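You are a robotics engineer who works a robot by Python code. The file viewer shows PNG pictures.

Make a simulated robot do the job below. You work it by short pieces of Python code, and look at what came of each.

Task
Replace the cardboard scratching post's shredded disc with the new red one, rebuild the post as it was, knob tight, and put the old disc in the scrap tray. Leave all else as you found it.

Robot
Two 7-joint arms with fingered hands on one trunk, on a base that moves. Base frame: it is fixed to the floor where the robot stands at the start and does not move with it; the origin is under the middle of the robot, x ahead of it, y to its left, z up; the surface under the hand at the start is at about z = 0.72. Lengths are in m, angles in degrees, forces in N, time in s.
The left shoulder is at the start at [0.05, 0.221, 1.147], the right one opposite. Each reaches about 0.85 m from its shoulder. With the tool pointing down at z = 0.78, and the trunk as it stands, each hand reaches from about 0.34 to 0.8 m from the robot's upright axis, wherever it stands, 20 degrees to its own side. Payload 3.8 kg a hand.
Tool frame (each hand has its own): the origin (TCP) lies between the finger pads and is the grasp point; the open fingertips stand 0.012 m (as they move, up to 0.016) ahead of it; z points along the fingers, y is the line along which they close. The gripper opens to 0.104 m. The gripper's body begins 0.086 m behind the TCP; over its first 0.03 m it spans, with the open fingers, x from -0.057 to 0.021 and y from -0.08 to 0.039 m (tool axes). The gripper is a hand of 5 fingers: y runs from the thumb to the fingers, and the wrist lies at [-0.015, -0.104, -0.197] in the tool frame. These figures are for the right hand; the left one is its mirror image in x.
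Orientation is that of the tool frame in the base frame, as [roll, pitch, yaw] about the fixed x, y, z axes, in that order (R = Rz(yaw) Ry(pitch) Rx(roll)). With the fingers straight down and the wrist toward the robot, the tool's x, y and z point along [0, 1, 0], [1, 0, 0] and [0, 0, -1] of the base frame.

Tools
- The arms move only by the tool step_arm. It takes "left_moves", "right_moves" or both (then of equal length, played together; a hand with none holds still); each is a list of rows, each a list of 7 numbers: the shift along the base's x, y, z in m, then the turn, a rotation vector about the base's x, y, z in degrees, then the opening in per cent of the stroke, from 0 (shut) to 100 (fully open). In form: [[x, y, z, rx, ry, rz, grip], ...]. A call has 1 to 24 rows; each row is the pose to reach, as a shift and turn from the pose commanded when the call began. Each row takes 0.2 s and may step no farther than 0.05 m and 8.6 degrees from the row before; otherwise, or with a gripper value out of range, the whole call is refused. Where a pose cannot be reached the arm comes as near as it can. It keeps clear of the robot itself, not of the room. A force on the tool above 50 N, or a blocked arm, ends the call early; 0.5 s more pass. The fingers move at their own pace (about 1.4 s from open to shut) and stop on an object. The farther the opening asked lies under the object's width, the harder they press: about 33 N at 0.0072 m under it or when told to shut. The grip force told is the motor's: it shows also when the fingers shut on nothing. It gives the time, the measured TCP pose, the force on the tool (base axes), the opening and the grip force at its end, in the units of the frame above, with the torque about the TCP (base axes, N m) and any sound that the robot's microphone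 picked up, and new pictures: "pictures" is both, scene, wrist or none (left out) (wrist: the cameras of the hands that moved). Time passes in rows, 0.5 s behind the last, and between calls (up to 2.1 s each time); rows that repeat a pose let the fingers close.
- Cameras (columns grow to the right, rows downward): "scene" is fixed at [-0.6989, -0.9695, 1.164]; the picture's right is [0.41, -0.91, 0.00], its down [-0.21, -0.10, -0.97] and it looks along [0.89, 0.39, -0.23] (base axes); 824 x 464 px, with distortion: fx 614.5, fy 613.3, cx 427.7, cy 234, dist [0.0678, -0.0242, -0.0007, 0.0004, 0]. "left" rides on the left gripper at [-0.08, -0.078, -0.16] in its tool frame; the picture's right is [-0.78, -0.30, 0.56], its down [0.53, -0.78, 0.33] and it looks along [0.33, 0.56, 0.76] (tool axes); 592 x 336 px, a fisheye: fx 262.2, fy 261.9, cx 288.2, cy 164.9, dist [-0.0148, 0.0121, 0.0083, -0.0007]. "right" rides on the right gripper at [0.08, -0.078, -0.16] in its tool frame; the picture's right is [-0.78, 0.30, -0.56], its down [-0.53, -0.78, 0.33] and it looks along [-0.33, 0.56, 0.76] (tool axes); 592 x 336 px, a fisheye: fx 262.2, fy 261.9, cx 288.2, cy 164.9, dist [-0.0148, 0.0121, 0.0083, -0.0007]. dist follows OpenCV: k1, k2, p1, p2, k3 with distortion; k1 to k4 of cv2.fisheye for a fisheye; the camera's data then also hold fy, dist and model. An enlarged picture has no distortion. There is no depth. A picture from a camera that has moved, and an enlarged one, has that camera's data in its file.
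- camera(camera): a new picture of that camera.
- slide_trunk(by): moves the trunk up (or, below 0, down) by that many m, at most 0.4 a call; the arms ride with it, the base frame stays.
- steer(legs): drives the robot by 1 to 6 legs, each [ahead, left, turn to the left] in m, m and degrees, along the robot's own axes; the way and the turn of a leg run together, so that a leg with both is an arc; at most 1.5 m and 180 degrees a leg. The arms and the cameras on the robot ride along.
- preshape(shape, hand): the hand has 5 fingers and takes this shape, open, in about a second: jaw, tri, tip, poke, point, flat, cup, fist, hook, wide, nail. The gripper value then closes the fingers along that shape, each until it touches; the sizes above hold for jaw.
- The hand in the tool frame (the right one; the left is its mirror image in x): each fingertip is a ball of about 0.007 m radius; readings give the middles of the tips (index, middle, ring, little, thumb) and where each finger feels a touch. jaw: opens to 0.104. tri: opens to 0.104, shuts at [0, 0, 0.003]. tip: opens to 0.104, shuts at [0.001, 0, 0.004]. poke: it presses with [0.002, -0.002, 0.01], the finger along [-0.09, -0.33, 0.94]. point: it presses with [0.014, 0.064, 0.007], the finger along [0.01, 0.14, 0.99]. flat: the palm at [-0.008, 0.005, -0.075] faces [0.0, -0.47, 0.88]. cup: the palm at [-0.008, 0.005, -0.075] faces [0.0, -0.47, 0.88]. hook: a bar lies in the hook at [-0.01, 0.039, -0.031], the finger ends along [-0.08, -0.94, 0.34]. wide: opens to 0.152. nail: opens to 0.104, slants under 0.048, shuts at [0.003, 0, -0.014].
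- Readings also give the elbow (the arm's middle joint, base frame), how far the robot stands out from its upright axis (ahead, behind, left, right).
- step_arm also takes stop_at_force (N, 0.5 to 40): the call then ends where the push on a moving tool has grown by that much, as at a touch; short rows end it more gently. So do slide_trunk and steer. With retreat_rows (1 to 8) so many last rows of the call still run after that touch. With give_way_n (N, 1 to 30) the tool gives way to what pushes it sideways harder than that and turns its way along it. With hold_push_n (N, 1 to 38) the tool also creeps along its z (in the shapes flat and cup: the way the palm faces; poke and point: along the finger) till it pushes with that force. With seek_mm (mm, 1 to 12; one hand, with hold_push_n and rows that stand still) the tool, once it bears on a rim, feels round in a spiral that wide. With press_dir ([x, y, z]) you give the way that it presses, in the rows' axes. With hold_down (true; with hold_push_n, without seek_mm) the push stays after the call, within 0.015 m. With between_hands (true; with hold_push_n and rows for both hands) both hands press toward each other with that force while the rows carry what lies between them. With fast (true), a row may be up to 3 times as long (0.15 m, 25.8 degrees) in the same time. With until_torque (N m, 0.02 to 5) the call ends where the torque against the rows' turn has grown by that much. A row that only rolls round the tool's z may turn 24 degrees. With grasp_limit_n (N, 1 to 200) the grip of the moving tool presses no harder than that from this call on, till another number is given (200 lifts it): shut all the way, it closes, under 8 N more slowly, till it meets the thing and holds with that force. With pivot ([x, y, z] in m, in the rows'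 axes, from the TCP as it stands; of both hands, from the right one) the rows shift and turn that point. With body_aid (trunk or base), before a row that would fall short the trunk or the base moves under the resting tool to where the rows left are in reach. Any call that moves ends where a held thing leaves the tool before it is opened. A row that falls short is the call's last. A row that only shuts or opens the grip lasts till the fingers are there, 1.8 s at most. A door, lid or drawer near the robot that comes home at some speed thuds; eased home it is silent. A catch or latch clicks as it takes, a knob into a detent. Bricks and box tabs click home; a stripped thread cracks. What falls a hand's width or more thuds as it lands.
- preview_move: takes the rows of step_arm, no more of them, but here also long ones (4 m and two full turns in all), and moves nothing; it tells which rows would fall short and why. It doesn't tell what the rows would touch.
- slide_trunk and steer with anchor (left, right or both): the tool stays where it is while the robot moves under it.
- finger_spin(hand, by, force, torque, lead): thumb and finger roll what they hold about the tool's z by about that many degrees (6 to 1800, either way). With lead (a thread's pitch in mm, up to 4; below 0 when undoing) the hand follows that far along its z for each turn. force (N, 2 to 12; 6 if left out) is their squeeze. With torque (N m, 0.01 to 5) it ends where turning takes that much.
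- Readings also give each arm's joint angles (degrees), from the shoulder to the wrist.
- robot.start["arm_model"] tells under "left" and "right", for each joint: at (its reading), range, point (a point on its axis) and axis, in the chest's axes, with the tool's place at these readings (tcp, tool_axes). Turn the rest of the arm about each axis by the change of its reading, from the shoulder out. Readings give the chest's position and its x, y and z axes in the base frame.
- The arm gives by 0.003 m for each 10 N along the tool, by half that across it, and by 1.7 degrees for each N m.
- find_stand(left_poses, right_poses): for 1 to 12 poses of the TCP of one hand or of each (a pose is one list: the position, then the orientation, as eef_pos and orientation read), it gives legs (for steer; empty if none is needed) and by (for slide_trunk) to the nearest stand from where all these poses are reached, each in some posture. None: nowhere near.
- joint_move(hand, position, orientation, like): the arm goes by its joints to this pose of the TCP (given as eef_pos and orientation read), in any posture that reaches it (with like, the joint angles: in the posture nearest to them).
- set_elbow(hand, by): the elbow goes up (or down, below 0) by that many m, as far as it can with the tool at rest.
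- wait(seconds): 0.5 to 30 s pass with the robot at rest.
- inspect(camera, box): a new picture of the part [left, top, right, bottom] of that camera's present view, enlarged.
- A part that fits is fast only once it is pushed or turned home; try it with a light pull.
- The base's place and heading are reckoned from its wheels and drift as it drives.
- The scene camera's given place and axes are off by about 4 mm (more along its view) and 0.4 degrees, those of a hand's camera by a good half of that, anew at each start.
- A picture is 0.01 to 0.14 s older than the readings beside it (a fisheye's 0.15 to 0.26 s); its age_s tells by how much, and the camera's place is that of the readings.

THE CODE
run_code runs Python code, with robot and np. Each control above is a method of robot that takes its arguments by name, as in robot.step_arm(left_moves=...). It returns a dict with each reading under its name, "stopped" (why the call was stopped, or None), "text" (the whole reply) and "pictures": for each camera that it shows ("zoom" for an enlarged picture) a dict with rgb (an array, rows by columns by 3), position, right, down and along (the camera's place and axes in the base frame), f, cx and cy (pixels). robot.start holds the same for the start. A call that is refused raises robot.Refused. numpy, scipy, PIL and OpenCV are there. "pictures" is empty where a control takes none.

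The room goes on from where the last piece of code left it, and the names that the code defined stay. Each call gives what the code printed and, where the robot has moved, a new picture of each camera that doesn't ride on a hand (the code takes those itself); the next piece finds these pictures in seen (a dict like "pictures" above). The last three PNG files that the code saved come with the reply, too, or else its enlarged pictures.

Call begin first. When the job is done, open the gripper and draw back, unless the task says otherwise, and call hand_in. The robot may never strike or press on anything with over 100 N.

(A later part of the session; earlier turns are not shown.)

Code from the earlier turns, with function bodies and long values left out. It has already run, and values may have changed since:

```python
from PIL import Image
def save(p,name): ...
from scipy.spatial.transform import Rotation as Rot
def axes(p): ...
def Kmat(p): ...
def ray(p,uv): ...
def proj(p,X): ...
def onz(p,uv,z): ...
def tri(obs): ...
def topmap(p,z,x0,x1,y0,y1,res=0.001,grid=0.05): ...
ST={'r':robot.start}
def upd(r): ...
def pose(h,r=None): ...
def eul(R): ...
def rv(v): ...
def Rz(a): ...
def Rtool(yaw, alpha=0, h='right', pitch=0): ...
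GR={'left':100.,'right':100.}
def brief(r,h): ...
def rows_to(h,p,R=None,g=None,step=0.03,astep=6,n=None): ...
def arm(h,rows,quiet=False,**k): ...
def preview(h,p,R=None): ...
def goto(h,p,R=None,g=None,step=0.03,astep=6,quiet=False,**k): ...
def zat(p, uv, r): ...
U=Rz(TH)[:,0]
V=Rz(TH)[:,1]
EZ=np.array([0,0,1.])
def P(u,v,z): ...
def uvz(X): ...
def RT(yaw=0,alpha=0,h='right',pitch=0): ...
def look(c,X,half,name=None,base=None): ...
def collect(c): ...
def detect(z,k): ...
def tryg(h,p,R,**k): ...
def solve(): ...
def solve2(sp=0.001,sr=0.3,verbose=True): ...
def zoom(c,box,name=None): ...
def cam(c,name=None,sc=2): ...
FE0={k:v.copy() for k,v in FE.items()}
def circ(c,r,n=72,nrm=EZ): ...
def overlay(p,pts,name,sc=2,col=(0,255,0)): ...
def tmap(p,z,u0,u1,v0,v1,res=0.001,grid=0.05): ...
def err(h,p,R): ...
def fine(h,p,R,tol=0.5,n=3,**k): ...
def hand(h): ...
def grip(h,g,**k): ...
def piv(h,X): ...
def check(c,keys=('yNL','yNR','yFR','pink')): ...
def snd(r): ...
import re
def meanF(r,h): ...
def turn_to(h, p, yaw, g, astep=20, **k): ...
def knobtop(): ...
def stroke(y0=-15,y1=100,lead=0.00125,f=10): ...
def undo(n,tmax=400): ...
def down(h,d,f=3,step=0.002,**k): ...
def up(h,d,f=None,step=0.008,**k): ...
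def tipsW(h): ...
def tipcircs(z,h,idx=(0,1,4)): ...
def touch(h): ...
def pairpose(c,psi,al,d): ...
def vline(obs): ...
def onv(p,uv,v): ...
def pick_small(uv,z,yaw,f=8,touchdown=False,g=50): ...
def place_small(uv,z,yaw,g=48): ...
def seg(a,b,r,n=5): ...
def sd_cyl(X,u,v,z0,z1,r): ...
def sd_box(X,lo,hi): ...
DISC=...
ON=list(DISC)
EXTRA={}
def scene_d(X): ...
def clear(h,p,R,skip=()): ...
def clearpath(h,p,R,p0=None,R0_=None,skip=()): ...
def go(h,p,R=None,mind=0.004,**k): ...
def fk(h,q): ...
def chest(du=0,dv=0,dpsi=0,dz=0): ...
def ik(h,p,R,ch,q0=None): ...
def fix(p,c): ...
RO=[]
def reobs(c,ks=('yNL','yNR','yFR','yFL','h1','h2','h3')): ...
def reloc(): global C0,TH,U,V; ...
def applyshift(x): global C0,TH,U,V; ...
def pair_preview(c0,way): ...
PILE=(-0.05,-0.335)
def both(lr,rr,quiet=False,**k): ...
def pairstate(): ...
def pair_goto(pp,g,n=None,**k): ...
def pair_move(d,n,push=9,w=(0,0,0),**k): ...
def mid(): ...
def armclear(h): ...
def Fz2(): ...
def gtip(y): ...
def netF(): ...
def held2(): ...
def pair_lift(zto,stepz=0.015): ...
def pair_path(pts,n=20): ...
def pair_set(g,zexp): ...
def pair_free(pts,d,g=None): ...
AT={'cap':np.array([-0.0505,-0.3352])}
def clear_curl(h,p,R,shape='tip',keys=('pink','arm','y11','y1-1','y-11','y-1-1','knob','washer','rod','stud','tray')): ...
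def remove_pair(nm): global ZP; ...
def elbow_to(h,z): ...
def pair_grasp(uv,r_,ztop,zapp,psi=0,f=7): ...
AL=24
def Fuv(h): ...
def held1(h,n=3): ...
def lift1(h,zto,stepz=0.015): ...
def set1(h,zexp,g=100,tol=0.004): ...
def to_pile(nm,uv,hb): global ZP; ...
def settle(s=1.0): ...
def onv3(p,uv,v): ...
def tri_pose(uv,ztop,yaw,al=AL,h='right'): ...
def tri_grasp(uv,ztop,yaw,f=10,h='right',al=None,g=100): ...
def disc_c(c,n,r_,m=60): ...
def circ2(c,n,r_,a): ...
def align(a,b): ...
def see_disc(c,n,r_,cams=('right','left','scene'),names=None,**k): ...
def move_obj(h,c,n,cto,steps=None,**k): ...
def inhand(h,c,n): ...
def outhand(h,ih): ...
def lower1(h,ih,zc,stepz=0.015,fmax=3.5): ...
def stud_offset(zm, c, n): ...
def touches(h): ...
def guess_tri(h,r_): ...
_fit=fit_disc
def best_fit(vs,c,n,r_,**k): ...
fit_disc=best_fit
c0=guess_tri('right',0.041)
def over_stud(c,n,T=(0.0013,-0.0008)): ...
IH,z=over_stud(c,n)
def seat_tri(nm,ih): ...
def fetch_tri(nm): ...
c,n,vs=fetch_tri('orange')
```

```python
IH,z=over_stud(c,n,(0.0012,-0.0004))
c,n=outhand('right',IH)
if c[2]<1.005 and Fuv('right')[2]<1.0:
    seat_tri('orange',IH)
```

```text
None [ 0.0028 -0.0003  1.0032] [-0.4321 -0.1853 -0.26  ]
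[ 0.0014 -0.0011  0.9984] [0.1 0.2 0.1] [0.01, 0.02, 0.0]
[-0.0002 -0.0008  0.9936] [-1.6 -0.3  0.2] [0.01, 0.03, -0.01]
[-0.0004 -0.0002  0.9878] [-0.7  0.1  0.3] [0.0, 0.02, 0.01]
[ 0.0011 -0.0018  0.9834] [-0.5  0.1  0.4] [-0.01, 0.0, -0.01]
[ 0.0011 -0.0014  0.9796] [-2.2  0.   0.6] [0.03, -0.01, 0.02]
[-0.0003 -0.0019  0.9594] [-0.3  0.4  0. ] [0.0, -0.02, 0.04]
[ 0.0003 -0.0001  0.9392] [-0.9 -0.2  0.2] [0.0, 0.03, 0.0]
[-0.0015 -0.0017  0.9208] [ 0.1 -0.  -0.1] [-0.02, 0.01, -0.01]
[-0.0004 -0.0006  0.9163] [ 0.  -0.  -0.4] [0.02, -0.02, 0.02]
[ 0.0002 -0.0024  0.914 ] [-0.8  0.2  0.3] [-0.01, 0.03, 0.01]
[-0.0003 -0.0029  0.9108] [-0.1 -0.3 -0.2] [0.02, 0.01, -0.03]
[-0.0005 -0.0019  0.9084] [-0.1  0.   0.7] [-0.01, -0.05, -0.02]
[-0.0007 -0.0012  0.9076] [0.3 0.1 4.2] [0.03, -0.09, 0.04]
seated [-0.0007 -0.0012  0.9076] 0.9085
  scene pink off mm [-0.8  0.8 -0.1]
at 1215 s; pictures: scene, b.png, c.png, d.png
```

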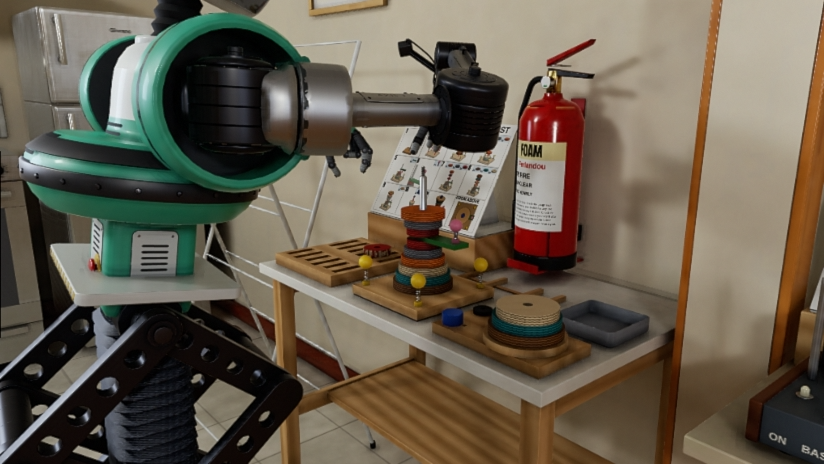

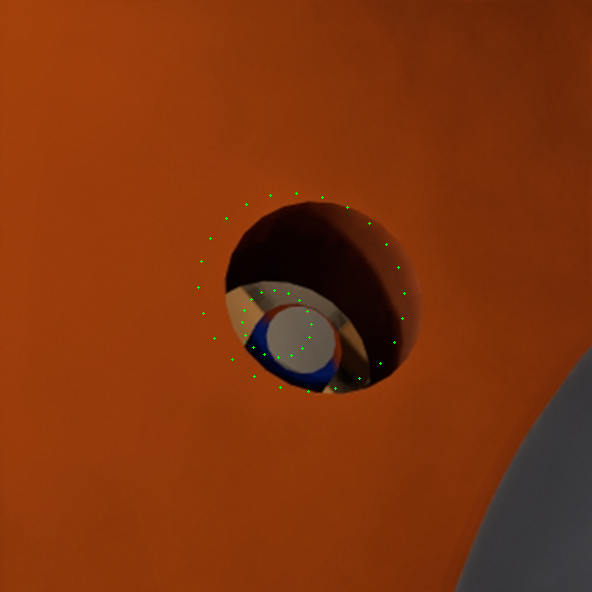

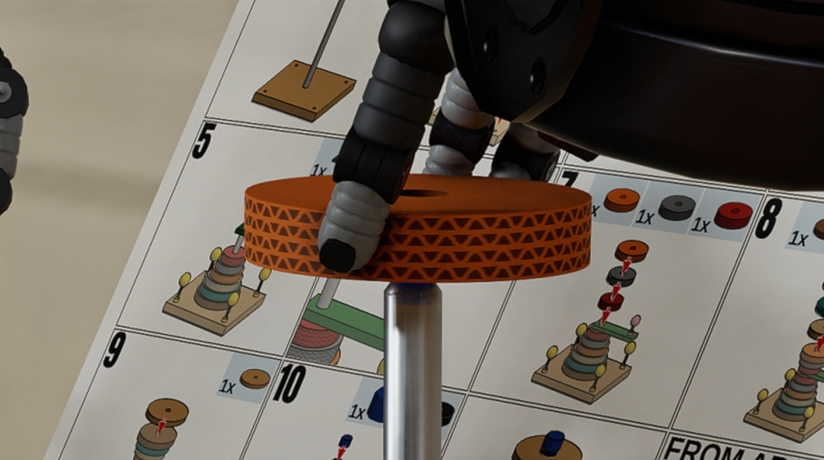

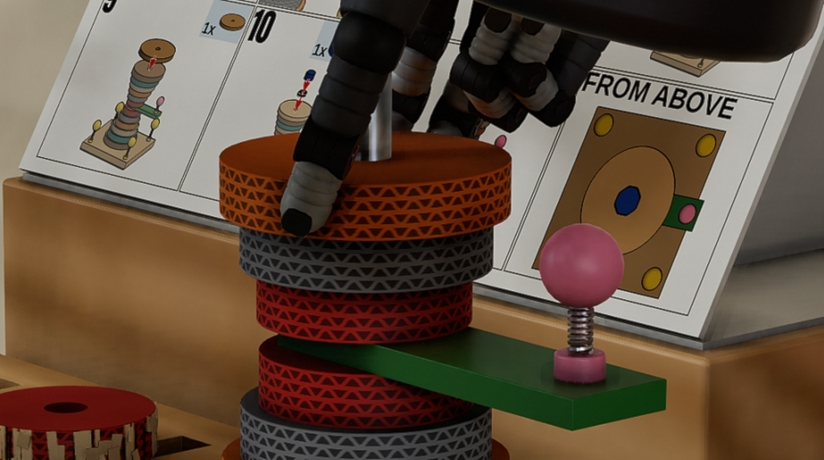

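```python
go('right',P(-0.02,-0.2,1.05),RT(0,32)); upd(robot.preshape(shape='tip',hand='right')); GR['right']=100
go('left',P(-0.03,0.16,1.05),RT(-10,30,'left')); upd(robot.preshape(shape='tip',hand='left')); GR['left']=100
go('left',P(-0.025,-0.03,1.06),RT(0,32,'left'),step=0.02); print(ST['r']['left_joint angles'],uvz(ST['r']['left_elbow']))
print(preview('left',P(PILE[0],PILE[1]+0.055,1.0),RT(0,32,'left'))['text'][:300])
pair_free([P(-0.025,-0.17,1.05),P(*PILE,1.0)],0.06,100); print(ST['r']['left_joint angles'],armclear('left'))
elbow_to('right',1.12)
pair_free([P(*PILE,0.88)],0.055,100); settle(0.8); print(ST['r']['left_joint angles'],armclear('left'))
c,n,vs=see_disc(P(*AT['beige'][:2],0.801),EZ,0.053,cams=('right','left'),names='a.png',fixn=True)
```

```text
[-14.0, 146.5, 22.6, 117.7, 109.4, -14.9, 76.4] [-0.3536  0.2763  1.3667]
left hand would fall short: row 4, 5, 6 (row 4: joint 1, 2 at its end (1 is at the shoulder); short by 0.01 m and 0.0 degrees; another posture of the arm reaches the last pose; with body_aid the robot looks for a place from which the rows are in reach)
left fingertips at the last pose, as now bent (
[-67.5, 146.7, 81.0, 109.9, 60.9, -55.1, 106.4] ('elbow', [-0.225, 0.25, 1.207], 'forearm axis', (0.235, 'stud'), 'hand', (0.1047, 'stud', 'palm'))
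[-67.5, 146.7, 81.0, 109.8, 60.9, -55.1, 106.4] ('elbow', [-0.225, 0.25, 1.207], 'forearm axis', (0.235, 'stud'), 'hand', (0.1047, 'stud', 'palm'))
disc [-0.0571 -0.3386  0.8009] tilt u,v [0. 0.] pts 225 inl 149
at 1233 s; pictures: scene, a.png
```

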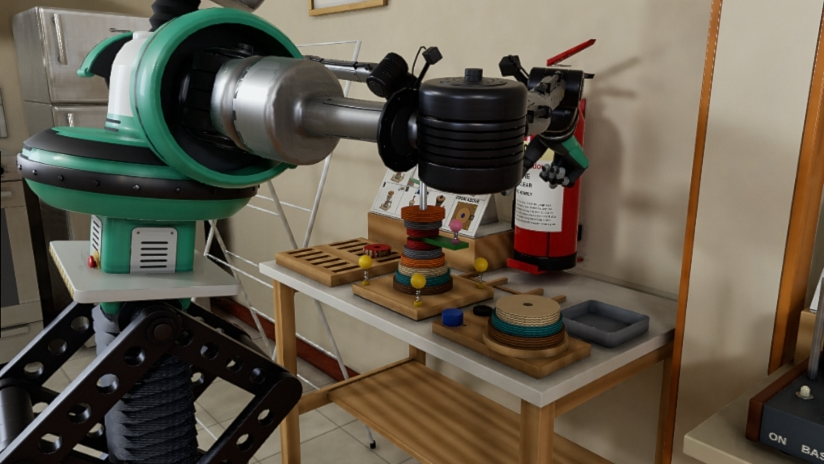

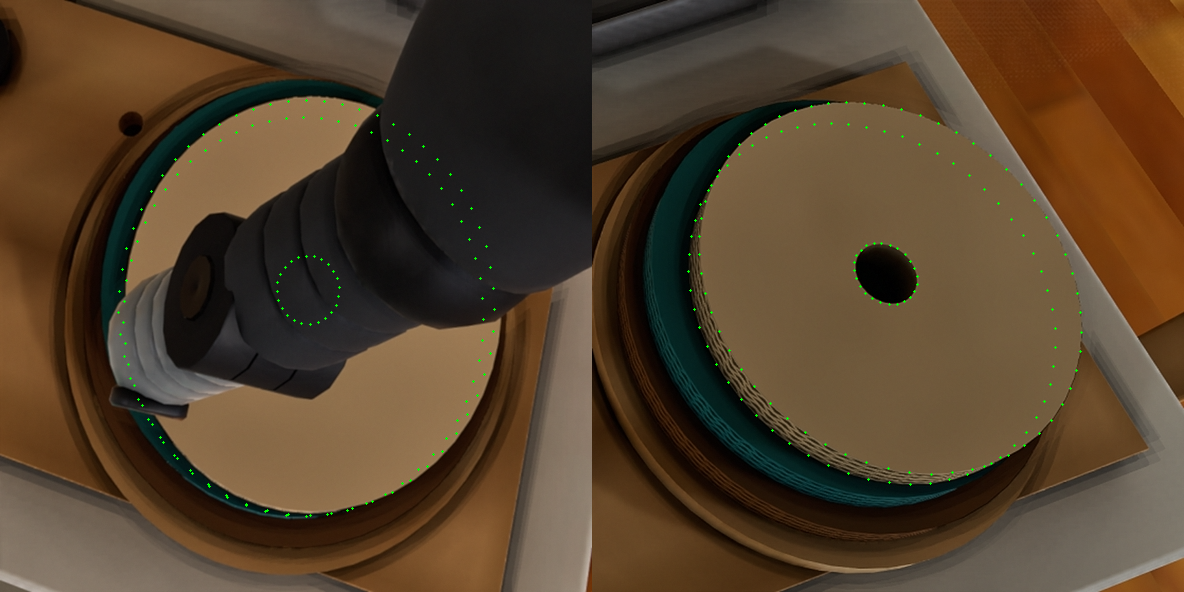

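```python
hand('left'); hand('right')
go('right',P(-0.05,-0.40,1.04),RT(0,32))
p,R=pose('left'); r=goto('left',P(-0.06,-0.1,1.09),R); r=goto('left',P(-0.08,0.22,1.13),RT(-20,15,'left',5)); print(ST['r']['left_joint angles'],uvz(ST['r']['left_elbow']))
pt=P(-0.08,0.22,1.13); Rt=RT(-20,15,'left',5)
q,mg,j,pts=ik('left',pt,Rt,chest(),[80,60,-65,115,80,-60,30]); print(q,mg,pts[3])
q0=np.array(ST['r']['left_joint angles']); c_,A_=chest()
for t in np.linspace(0,1,7):
    tt,_,pp_=fk('left',q0+(q-q0)*t); print(np.round(uvz(c_+A_@tt),2),np.round(uvz(c_+A_@pp_[3]),2))
```

```text
left tcp [-0.0379 -0.1863  1.0257] w 0.0973 ff 0.1
 tips uvz [[0.0205, -0.187, 1.0242], [-0.0422, -0.1538, 1.0604], [-0.045, -0.1349, 1.0598], [-0.0458, -0.1234, 1.0588], [-0.0978, -0.1878, 1.0237]]
  []
right tcp [-0.0408 -0.3228  1.0048] w 0.092 ff 0.1
 tips uvz [[0.0175, -0.3216, 1.0033], [-0.0453, -0.3552, 1.0399], [-0.0475, -0.373, 1.0377], [-0.0493, -0.3866, 1.0377], [-0.1013, -0.3224, 1.0034]]
  []
left t 1237.1 stop: None p [0.3736, -0.5015, 1.0895] o [179.6, 32.1, 65.4] F [-0.8, -0.1, -0.3] T [0.01, -0.02, 0.01] w 0.0973 ff 0.0
    left joints allow a turn about the tool's z of: [40.0, -50.0]
left t 1239.9 stop: None p [0.487, -0.2032, 1.1307] o [175.3, 15.3, 45.7] F [0.9, 0.0, -0.4] T [0.04, 0.01, 0.02] w 0.0973 ff 0.0
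    left joints allow a turn about the tool's z of: [110.0, -160.0]
[-35.2, 88.3, 72.4, 111.1, 106.2, -73.8, 14.2] [-0.4415  0.4275  1.1537]
[ 91.256   92.4131 -55.2576 111.369  107.6606 -72.038   13.4217] 32.631047207156755 [-0.4464  0.4286  1.1597]
[-0.08  0.22  1.13] [-0.44  0.43  1.15]
[-0.08  0.21  1.13] [-0.44  0.43  1.15]
[-0.08  0.21  1.13] [-0.43  0.43  1.16]
[-0.08  0.21  1.13] [-0.44  0.43  1.16]
[-0.08  0.21  1.13] [-0.44  0.43  1.16]
[-0.08  0.22  1.13] [-0.44  0.43  1.16]
[-0.08  0.22  1.13] [-0.45  0.43  1.16]
at 1240 s; pictures: scene
```

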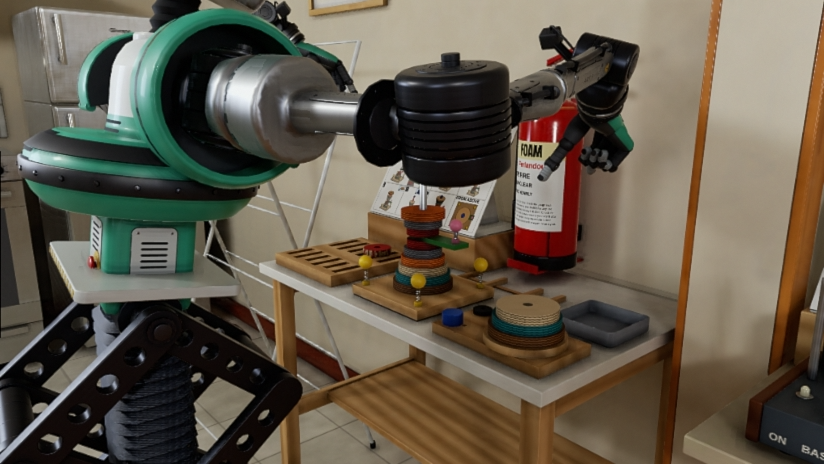

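```python
r=upd(robot.joint_move(hand='left',position=[float(x) for x in pt],orientation=[float(x) for x in eul(Rt)],like=[85,90,-50,111,107,-72,13])); brief(r,'left'); print(r['left_joint angles'],uvz(r['left_elbow']))
def pair_free(pts,d,g=None):
    for tgt in pts:
        pp=pairpose(tgt,0,32,d)
        for h in pp:
            c=clearpath(h,*pp[h])
            if c[0]<0.008: raise RuntimeError(h+str(c))
        n=min(24,max(len(rows_to(h,*pp[h],step=0.025)) for h in pp)); g_=GR['left'] if g is None else g
        t=robot.preview_move(**{h+'_moves':[[float(x) for x in r_] for r_ in rows_to(h,*pp[h],g=g_,n=n)] for h in pp})['text']
        if 'every row is in reach' not in t: raise RuntimeError(t[:500])
        r=pair_goto(pp,g_,n=n)
        if r['stopped']: raise RuntimeError(r['stopped'])
go('left',P(-0.03,0.14,1.07),RT(-10,28,'left')); elbow_to('left',1.11)
go('left',P(-0.025,-0.05,1.06),RT(0,32,'left'),step=0.02); print(ST['r']['left_joint angles'],uvz(ST['r']['left_elbow']))
pair_free([P(-0.04,-0.26,1.04),P(*PILE,1.0)],0.06,100); print(ST['r']['left_joint angles'],armclear('left'))
elbow_to('right',1.12)
pair_free([P(*PILE,0.87)],0.055,100); settle(0.8); print(ST['r']['left_joint angles'],armclear('left'))
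c,n,vs=see_disc(P(*AT['beige'][:2],0.801),EZ,0.053,cams=('right','left'),names='a.png',fixn=True)
```

```text
left t 1246.5 stop: None p [0.488, -0.2018, 1.1325] o [174.8, 14.8, 45.2] F [1.2, -1.3, 1.7] T [0.1, 0.06, -0.03] w 0.0973 ff 0.1
[-45.1, 87.9, 80.7, 111.4, 106.1, -72.6, 13.2] [-0.4461  0.4291  1.1584]
left elbow [-0.399   0.4205  1.1745] None [-53.7, 98.0, 73.9, 109.9, 105.1, -55.7, 31.9]
[-48.6, 125.0, 63.9, 117.2, 77.9, -43.3, 87.8] [-0.3063  0.3429  1.2467]
Traceback (most recent call last):
  File "code87", line 16, in <module>
    pair_free([P(-0.04,-0.26,1.04),P(*PILE,1.0)],0.06,100); print(ST['r']['left_joint angles'],armclear('left'))
    ~~~~~~~~~^^^^^^^^^^^^^^^^^^^^^^^^^^^^^^^^^^^^^^^^^^^^^
  File "code87", line 11, in pair_free
    if 'every row is in reach' not in t: raise RuntimeError(t[:500])
                                         ^^^^^^^^^^^^^^^^^^^^^^^^^^^
RuntimeError: left hand would fall short: row 7 (row 7: joint 1, 2 at its end (1 is at the shoulder); short by 0.016 m and 0.0 degrees; another posture of the arm reaches the last pose; with body_aid the robot looks for a place from which the rows are in reach)
left fingertips at the last pose, as now bent (base frame): [[0.404, -0.626, 1.04], [0.361, -0.57, 1.077], [0.366, -0.552, 1.076], [0.37, -0.54, 1.076], [0.296, -0.577, 1.04]]
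right fingertips at the last pose, as now bent (base frame): [[0.354, -0.734
at 1252 s; pictures: scene
```

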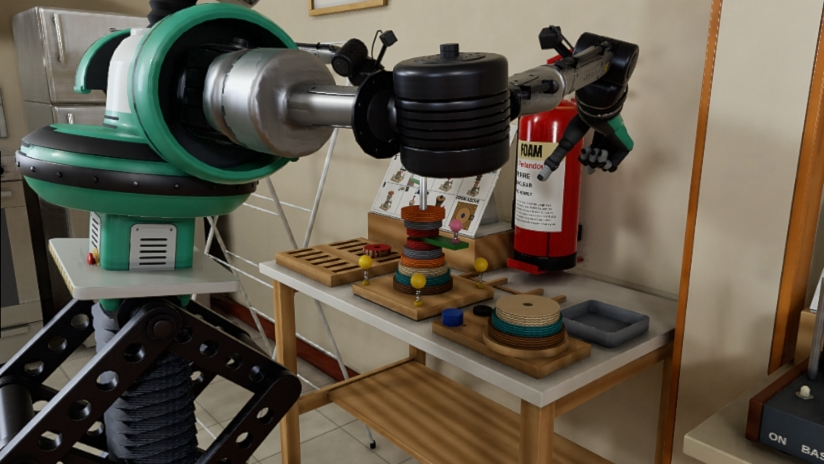

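```python
go('left',P(-0.05,0.12,1.12),RT(-10,28,'left')); go('left',pt,Rt); print(ST['r']['left_joint angles'],uvz(ST['r']['left_elbow']))
pt2=P(0.02,0.18,1.15); Rt2=RT(-10,20,'left',5)
q,mg,j,pts=ik('left',pt2,Rt2,chest(),[90,55,-60,100,80,-70,35]); print(q,mg,pts[3],clear('left',pt2,Rt2))
q0=np.array(ST['r']['left_joint angles']); c_,A_=chest()
for t in np.linspace(0,1,7):
    tt,RR,pp_=fk('left',q0+(q-q0)*t); print(np.round(uvz(c_+A_@tt),2),np.round(uvz(c_+A_@pp_[3]),2),clear('left',c_+A_@tt,A_@RR))
```

```text
[-30.8, 87.2, 66.8, 111.7, 105.6, -73.0, 13.6] [-0.4466  0.4293  1.1572]
[ 87.3656  69.6866 -48.7588  95.5439  89.8611 -75.9239  27.7241] 39.076100678488075 [-0.343   0.3916  1.1494] (0.1806, 'sheet', 'palm')
[-0.08  0.22  1.13] [-0.45  0.43  1.16] (0.2475, 'sheet', 'palm')
[-0.07  0.24  1.13] [-0.45  0.43  1.14] (0.2379, 'sheet', 'palm')
[-0.06  0.25  1.12] [-0.44  0.43  1.12] (0.2229, 'sheet', 'palm')
[-0.04  0.24  1.12] [-0.42  0.42  1.11] (0.2043, 'sheet', 'palm')
[-0.02  0.22  1.12] [-0.39  0.41  1.11] (0.1868, 'sheet', 'palm')
[0.   0.2  1.13] [-0.37  0.4   1.12] (0.177, 'sheet', 'palm')
[0.02 0.18 1.15] [-0.34  0.39  1.15] (0.1807, 'sheet', 'palm')
at 1258 s; pictures: scene
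```

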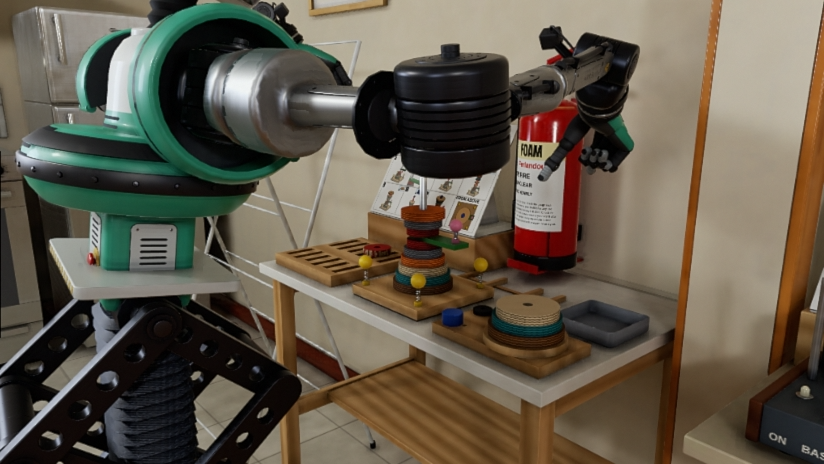

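```python
r=upd(robot.joint_move(hand='left',position=[float(x) for x in pt2],orientation=[float(x) for x in eul(Rt2)],like=[float(x) for x in q])); brief(r,'left'); print(r['left_joint angles'],uvz(r['left_elbow']))
if r['left_joint angles'][0]>50:
    go('left',P(-0.0,0.12,1.08),RT(-5,28,'left')); print(ST['r']['left_joint angles'],uvz(ST['r']['left_elbow']))
    go('left',P(-0.025,-0.05,1.06),RT(0,32,'left'),step=0.02); print(ST['r']['left_joint angles'],uvz(ST['r']['left_elbow']))
    pair_free([P(-0.04,-0.26,1.04),P(*PILE,1.0)],0.06,100); print(ST['r']['left_joint angles'],armclear('left'))
    elbow_to('right',1.12)
    pair_free([P(*PILE,0.87)],0.055,100); settle(0.8); print(ST['r']['left_joint angles'],armclear('left'))
    c,n,vs=see_disc(P(*AT['beige'][:2],0.801),EZ,0.053,cams=('right','left'),names='a.png',fixn=True)
```

```text
left t 1264.4 stop: None p [0.562, -0.2794, 1.1508] o [175.0, 20.0, 55.6] F [0.1, 0.3, -0.1] T [0.01, 0.02, -0.01] w 0.0973 ff 0.1
[83.8, 68.9, -44.8, 95.7, 88.6, -76.8, 27.7] [-0.3425  0.3869  1.1456]
[73.5, 71.6, -46.8, 106.5, 88.1, -66.3, 42.1] [-0.3577  0.3988  1.129 ]
[77.9, 52.4, -55.8, 117.6, 63.3, -70.6, 76.7] [-0.2813  0.3366  1.1035]
[80.9, 14.7, -72.0, 99.1, 39.3, -74.0, 96.8] ('elbow', [-0.208, 0.159, 1.078], 'forearm axis', (0.209, 'stud'), 'hand', (0.143, 'pink', 'palm'))
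right elbow [-0.474  -0.5864  1.1233] None [69.6, 76.6, -56.8, 103.0, 100.5, -51.8, 25.3]
[70.5, 14.4, -80.6, 93.3, 26.9, -62.3, 101.0] ('elbow', [-0.228, 0.157, 1.025], 'forearm axis', (0.179, 'orange'), 'hand', (0.068, 'pink', 'palm'))
disc [-0.0546 -0.3389  0.7976] tilt u,v [0. 0.] pts 247 inl 147
at 1277 s; pictures: scene, a.png
```

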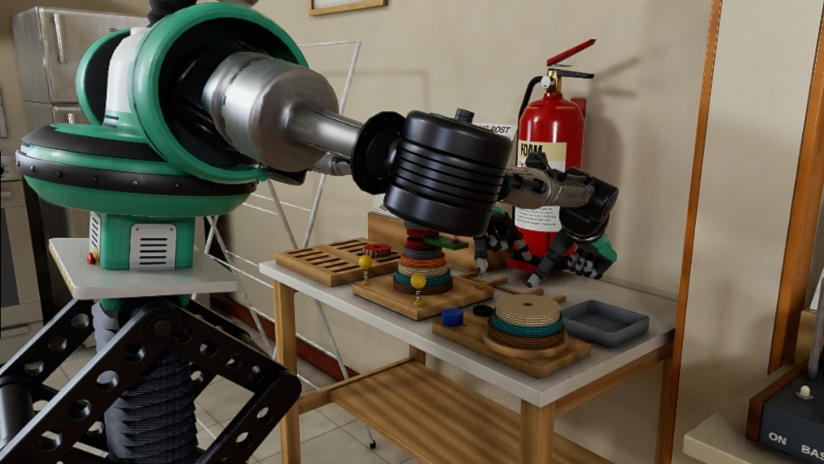

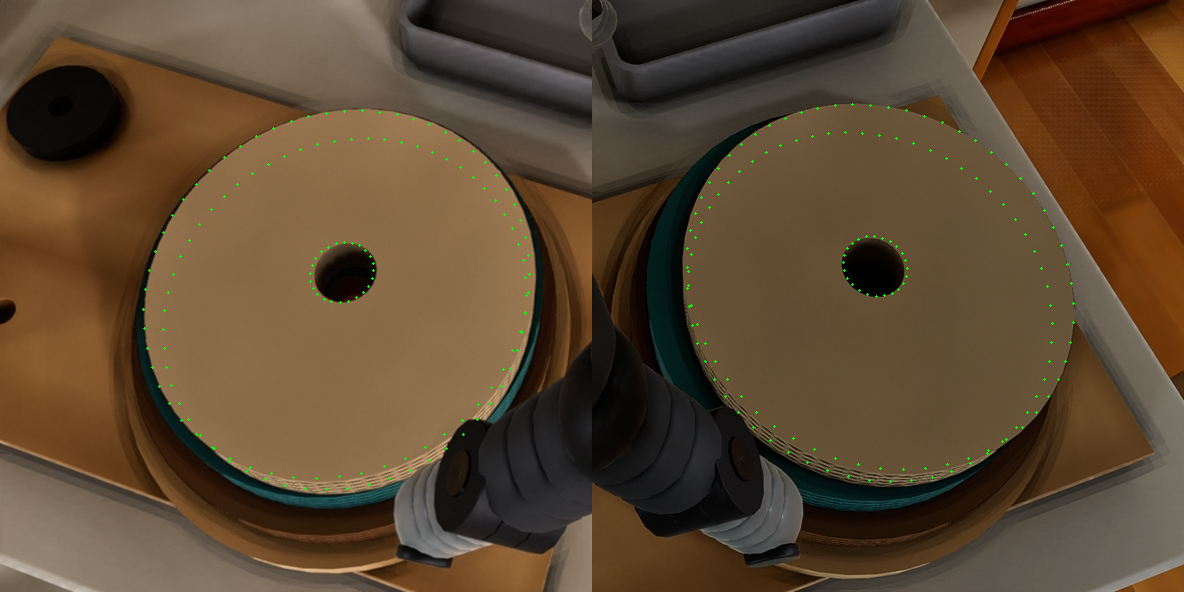

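```python
print(ST['r']['robot x, y, heading'],ST['r']['chest position'],ST['r']['trunk travel left (down, up)'])
RO.clear(); reobs('left'); reobs('right')
for k,o,d in RO:
    e=FE0[k]-o; off=d*(e@d)-e; print(k,np.round(np.array([off@U,off@V,off[2]])*1000,1))
for v_ in vs:
    fit_disc([v_],c,EZ,0.053,fixn=True,fixz=0.8005)
```

```text
[-0.0762, -0.2754, -29.9] [-0.0652, -0.2785, 1.1591] [-0.23, 0.226]
left ['yFR']
right ['yNL', 'yNR', 'h1', 'h2']
yFR [-0.5  1.5  0.6]
yNL [-1.7 -0.3 -0.9]
yNR [-0.2 -1.  -1.2]
h1 [-0.7  3.9  1.7]
h2 [-10.1  -0.7  -3.6]
disc [-0.0554 -0.3405  0.8005] tilt u,v [0. 0.] pts 174 inl 135
disc [-0.0556 -0.3371  0.8005] tilt u,v [0. 0.] pts 174 inl 146
at 1282 s; pictures: 1948_zoom.png, 1949_zoom.png, 1950_zoom.png
```

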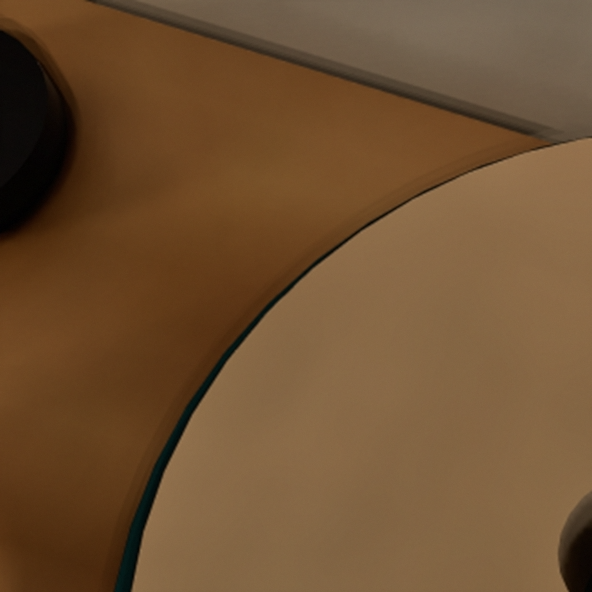

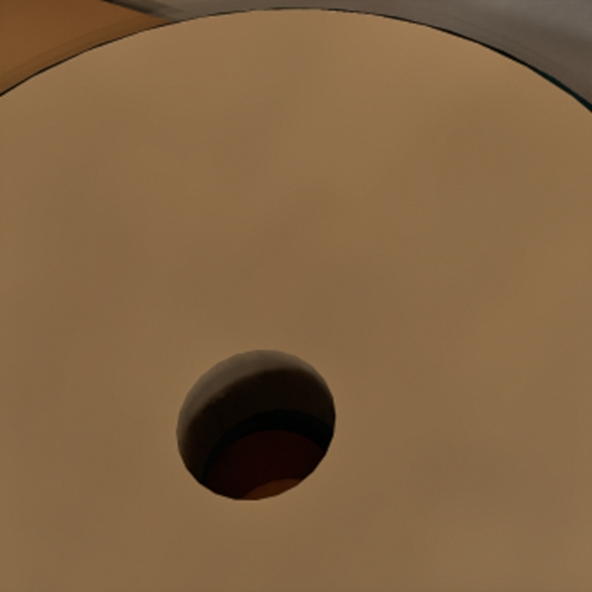

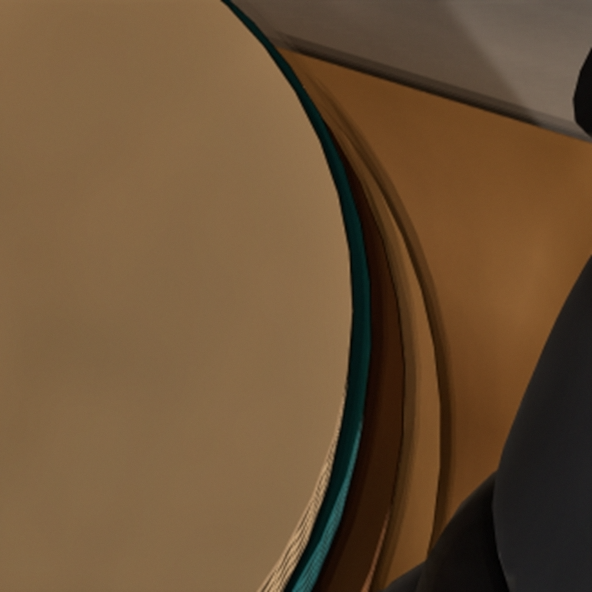

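```python
def fetch_pair(nm,uv,ztop,th=0.018):
    r_=DISC[nm][0]
    g,hb=pair_grasp(uv,r_,ztop,None)
    r=pair_move([0,0,0.012],5); settle(0.6); held2(); print(np.round(netF(),1))
    pair_path([P(*PILE,0.89),P(*PILE,1.0),P(-0.025,-0.17,1.045),P(0.001,0,1.04)]); settle(0.8)
    c0=mid()-(hb-0.018+th/2)*EZ
    c,n,vs=see_disc(c0,EZ,r_,cams=('right','left'),names='a.png',th=th)
    print('mid',uvz(mid()),'hb',hb); pairstate()
    return c,n
c,n=fetch_pair('beige',(-0.054,-0.3383),0.8095)
```

```text
left tcp [-0.0522 -0.2988  0.8071] idx [ 0.0061 -0.2995  0.8054] thumb [-0.1122 -0.3003  0.8053] F uvz [ 0.1 -0.3  0.2] w 0.0973 None
right tcp [-0.0546 -0.3827  0.8058] idx [ 0.0037 -0.3816  0.8047] thumb [-0.1151 -0.3822  0.804 ] F uvz [-0.2 -0.2 -0.1] w 0.092 None
left tcp [-0.0526 -0.295   0.8062] idx [-0.0172 -0.2966  0.8019] thumb [-0.0947 -0.2962  0.803 ] F uvz [-0.1  5.1  0.2] w 0.0609 left_touch: [[-0.0014, 0.0304, 0.0047], -, -, -, [-0.0023, -0.0384, 0.0047]]
right tcp [-0.0538 -0.3833  0.8057] idx [-0.0169 -0.3825  0.8018] thumb [-0.0903 -0.3829  0.802 ] F uvz [-0.  -5.2  0.1] w 0.0596 right_touch: [[0.0024, 0.0336, 0.0046], -, -, -, [0.0008, -0.0335, 0.0048]]
[-0.3 -0.  -0.2]
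[-0.0493 -0.3353  0.8915] [ 0.   0.2 -0. ] (0.189, 'orange') (0.0835, 'pink', 'palm')
[-0.0505 -0.3354  1.    ] [ 0.5  0.3 -0.6] (0.208, 'stud') (0.1522, 'pink', 'palm')
[-0.0262 -0.169   1.0444] [ 0.3 -0.2 -0.2] (0.231, 'stud') (0.0797, 'stud', 'palm')
[0.0017 0.0004 1.0408] [ 0.  -0.5 -0.6] (0.271, 'stud') (0.1118, 'stud', 'thumbbase')
disc [0.0021 0.0016 1.0331] tilt u,v [ 1.06 -1.52] pts 264 inl 149
mid [0.0017 0.0004 1.0406] hb 0.014600000000000057
left tcp [0.0028 0.0495 1.0412] idx [0.0348 0.0492 1.0381] thumb [-0.0351  0.0483  1.0377] F uvz [ 1.7  6.4 -0. ] w 0.0539 left_touch: [[-0.0024, 0.0299, 0.005], -, -, -, [-0.0035, -0.0335, 0.0053]]
right tcp [ 0.0007 -0.0487  1.0399] idx [ 0.0293 -0.0471  1.0361] thumb [-0.0293 -0.0474  1.0369] F uvz [-1.7 -7.  -0.4] w 0.0449 right_touch: [[0.0011, 0.0304, 0.0094], -, -, -, [0.0029, -0.0275, 0.005]]
at 1313 s; pictures: scene, a.png
```

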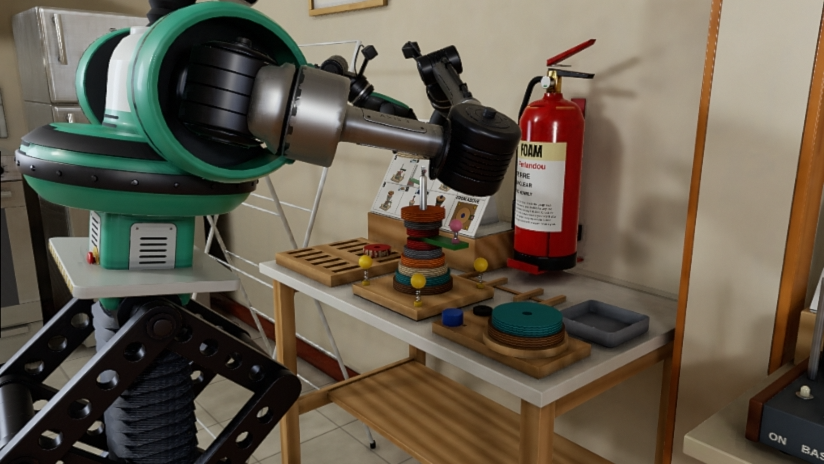

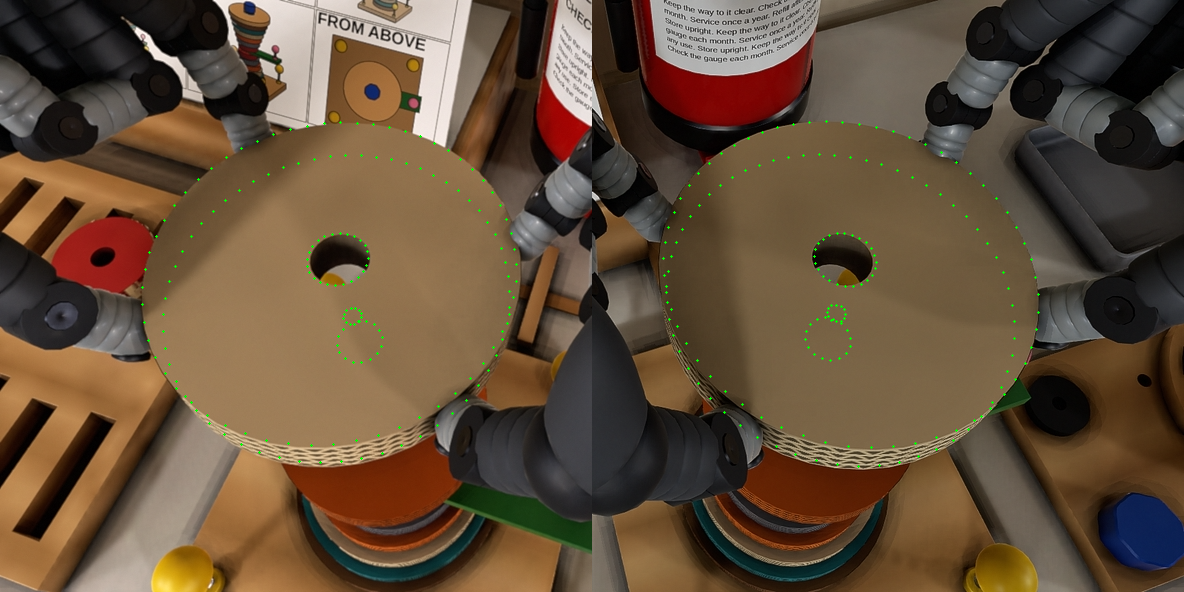

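```python
_pm=pair_move
def pair_move(d,n,push=13,w=(0,0,0),**k): return _pm(d,n,push,w,**k)
def pair_over(c,n,th=0.018,T=(0.0008,0.0)):
    if abs(uvz(c)[0])>0.012 or abs(uvz(c)[1])>0.012 or n[2]<np.cos(np.radians(4)): raise RuntimeError('odd fit')
    off=c-mid(); w=np.degrees(Rot.from_matrix(align(n,EZ)).as_rotvec())*0.6
    pair_move(P(*T,1.0075+th/2+0.005)-c,5,w=w); settle(0.5); held2()
    zc=1.0075+0.002-th/2
    while (mid()+off)[2]>zc+0.001:
        cc=mid()+off; d=P(*T,max(zc,cc[2]-0.004))-cc; d[:2]*=0.7
        pair_move(d,2); settle(0.5); F=netF(); print(uvz(mid()+off),np.round(F,1)); held2()
        if F[2]>1.5: raise RuntimeError('touch on stud')
    cc=mid()+off; zs=[look(h,cc+0.008*EZ,30) for h in ('left','right')]
    Image.fromarray(np.hstack([z_['rgb'] for z_ in zs])).save('b.png')
    return off,zs
pair_move([0,0,0],3); settle(0.5); pairstate()
OFF,zs=pair_over(c,n); pairstate()
```

```text
left tcp [0.0026 0.0465 1.0424] idx [0.0347 0.0467 1.039 ] thumb [-0.0337  0.0458  1.0384] F uvz [ 1.6 10.5  0.1] w 0.0534 left_touch: [[-0.001, 0.0298, 0.0045], -, -, -, [-0.0002, -0.0327, 0.0047]]
right tcp [ 0.0015 -0.0471  1.0399] idx [ 0.0316 -0.0466  1.0369] thumb [-0.0296 -0.048   1.0357] F uvz [ -2.1 -10.2  -0.5] w 0.0463 right_touch: [[0.0003, 0.0296, 0.0063], -, -, -, [0.0006, -0.0282, 0.0048]]
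[0.0018 0.0006 1.0155] [-0.1  0.6  0.1]
[-0.0004 -0.0002  1.0128] [ 0.3 -0.3 -0.1]
[ 0.0013 -0.0017  1.0092] [-0.2  0.2 -0. ]
[0.0017 0.0002 1.0053] [-0.3  0.2 -0.4]
[0.0008 0.0009 1.0005] [ 0.2 -0.3  0.1]
left tcp [0.0015 0.0456 1.0094] idx [0.0351 0.0468 1.0067] thumb [-0.0361  0.045   1.0052] F uvz [ 1.2 12.3  0.2] w 0.0543 left_touch: [[-0.0013, 0.0298, 0.0056], -, -, -, [-0.0004, -0.0334, 0.0049]]
right tcp [ 0.     -0.0475  1.0078] idx [ 0.0301 -0.0481  1.005 ] thumb [-0.031  -0.0485  1.0034] F uvz [ -1.  -12.6  -0.2] w 0.0461 right_touch: [[0.0002, 0.0288, 0.007], -, -, -, [0.0007, -0.0283, 0.0046]]
at 1324 s; pictures: scene, b.png
```

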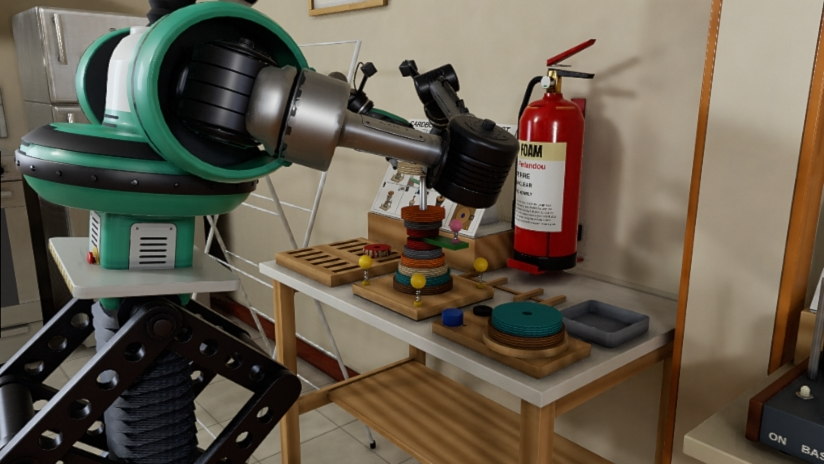

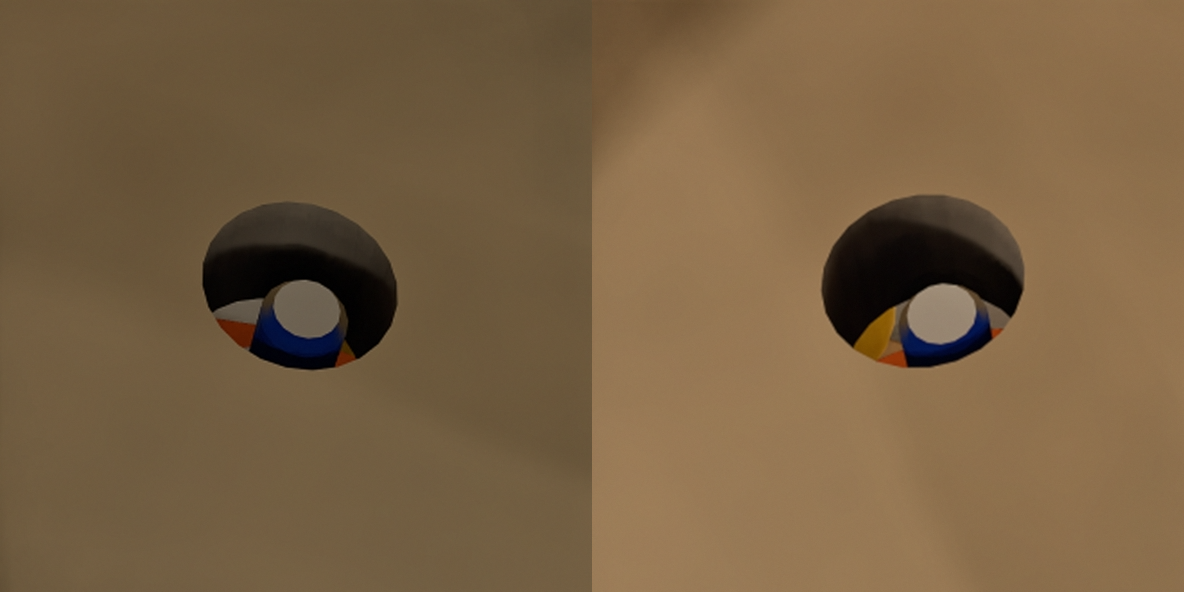

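```python
def stud_corr(zs,hl,hr,sl,sr_):
    Hc,_=tri([(zs[0],hl),(zs[1],hr)]); Sc,_=tri([(zs[0],sl),(zs[1],sr_)]); d=Sc-Hc; print('hole',uvz(Hc),'stud',uvz(Sc),'d',d@U,d@V,d[2]); d[2]=0; return d
def pair_lower(off,zc,stepz,fmax=2.0):
    while True:
        c=mid()+off
        if c[2]<zc+0.0012: return True
        F=netF(); cc=np.clip((F[0]*U+F[1]*V)*0.0003,-0.001,0.001) if np.hypot(F[0],F[1])>1.0 else np.zeros(3)
        dz=min(stepz,c[2]-zc); pair_move(cc-dz*EZ,max(2,int(dz/0.002))); settle(0.5); F=netF(); print(uvz(mid()+off),np.round(F,1)); held2()
        if F[2]>fmax: return False
def pair_seat(nm,off,th=0.018):
    zc=DISC[nm][1]+th/2+0.001
    if not pair_lower(off,max(0.987+th/2-0.010,zc+0.005),0.003): raise RuntimeError('blocked at shoulder')
    if not pair_lower(off,zc+0.005,0.008): raise RuntimeError('blocked on rod')
    pair_lower(off,zc-0.005,0.002,1.2)
    c=mid()+off; print('seated',uvz(c),zc,Fz2())
    if c[2]>zc+0.0025: raise RuntimeError('high')
    both([list(0.003*V)+[0,0,0,100]]*4,[list(-0.003*V)+[0,0,0,100]]*4,quiet=True); settle(0.5)
    both([list(0.008*V+[0,0,0.001])+[0,0,0,100]]+[list(0.008*V+[0,0,0.012*i])+[0,0,0,100] for i in range(1,4)],[list(-0.008*V+[0,0,0.001])+[0,0,0,100]]+[list(-0.008*V+[0,0,0.012*i])+[0,0,0,100] for i in range(1,4)],quiet=True)
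    ON.append(nm)
    pair_free([P(0,0,1.05)],0.07,100); elbow_to('right',1.14); settle(0.5); zoom('scene',[370,160,490,260],'d.png'); check('scene')
d=stud_corr(zs,(300,285.5),(331,281),(306.5,309),(349.5,313))
pair_move(d,2); settle(0.5)
pair_seat('beige',OFF)
```

```text
hole [ 0.0015 -0.0002  1.0087] stud [ 0.0013 -0.0015  1.0039] d -0.00019869453564203972 -0.001297862369928146 -0.004868005494880645
[-0.     -0.0006  0.9977] [ 0.3 -0.5 -0.2]
[ 0.0009 -0.0001  0.9946] [-0.2 -0.1 -0.4]
[ 0.0003 -0.0012  0.9917] [-0.1  0.2 -0.5]
[0.0001 0.0001 0.9895] [ 0.1  0.1 -0.7]
[-0.0001 -0.0002  0.9858] [ 0.5 -0.3 -0.1]
[ 0.0004 -0.0007  0.977 ] [-0.1 -0.3  0.1]
[ 0.0002 -0.0001  0.9701] [-0.   0.4  0. ]
[ 0.     -0.0011  0.9621] [ 0.3  0.1 -0.9]
[ 0.0008 -0.0005  0.9539] [ 0.  -0.3  0.2]
[-0.0004 -0.0005  0.9461] [ 0.4 -0.3 -0.3]
[-0.0002 -0.0016  0.9377] [ 0.2 -0.2 -0.6]
[-0.0007 -0.0005  0.9308] [ 0.2 -0.3 -0. ]
[-0.0007 -0.001   0.93  ] [-0.3 -0.1 -0.4]
[-0.0004 -0.001   0.9273] [-0.   0.3 -0.7]
[-0.0009 -0.0004  0.925 ] [ 0.1 -0.1 -0.4]
[-0.     -0.0007  0.9232] [ 0.2 -0.3  1.3]
seated [-0.     -0.0007  0.9232] 0.926 (np.float64(0.02), np.float64(1.28))
right elbow [-0.2856 -0.4557  1.1417] None [94.1, 31.7, -76.3, 99.4, 66.0, -59.9, 76.5]
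  scene yNL off mm [-0.1  0.1  0. ]
  scene yNR off mm [-0.  0.  0.]
  scene yFR off mm [-0.  0.  0.]
  scene pink off mm [-0.8  0.8 -0.1]
at 1357 s; pictures: scene, d.png
```

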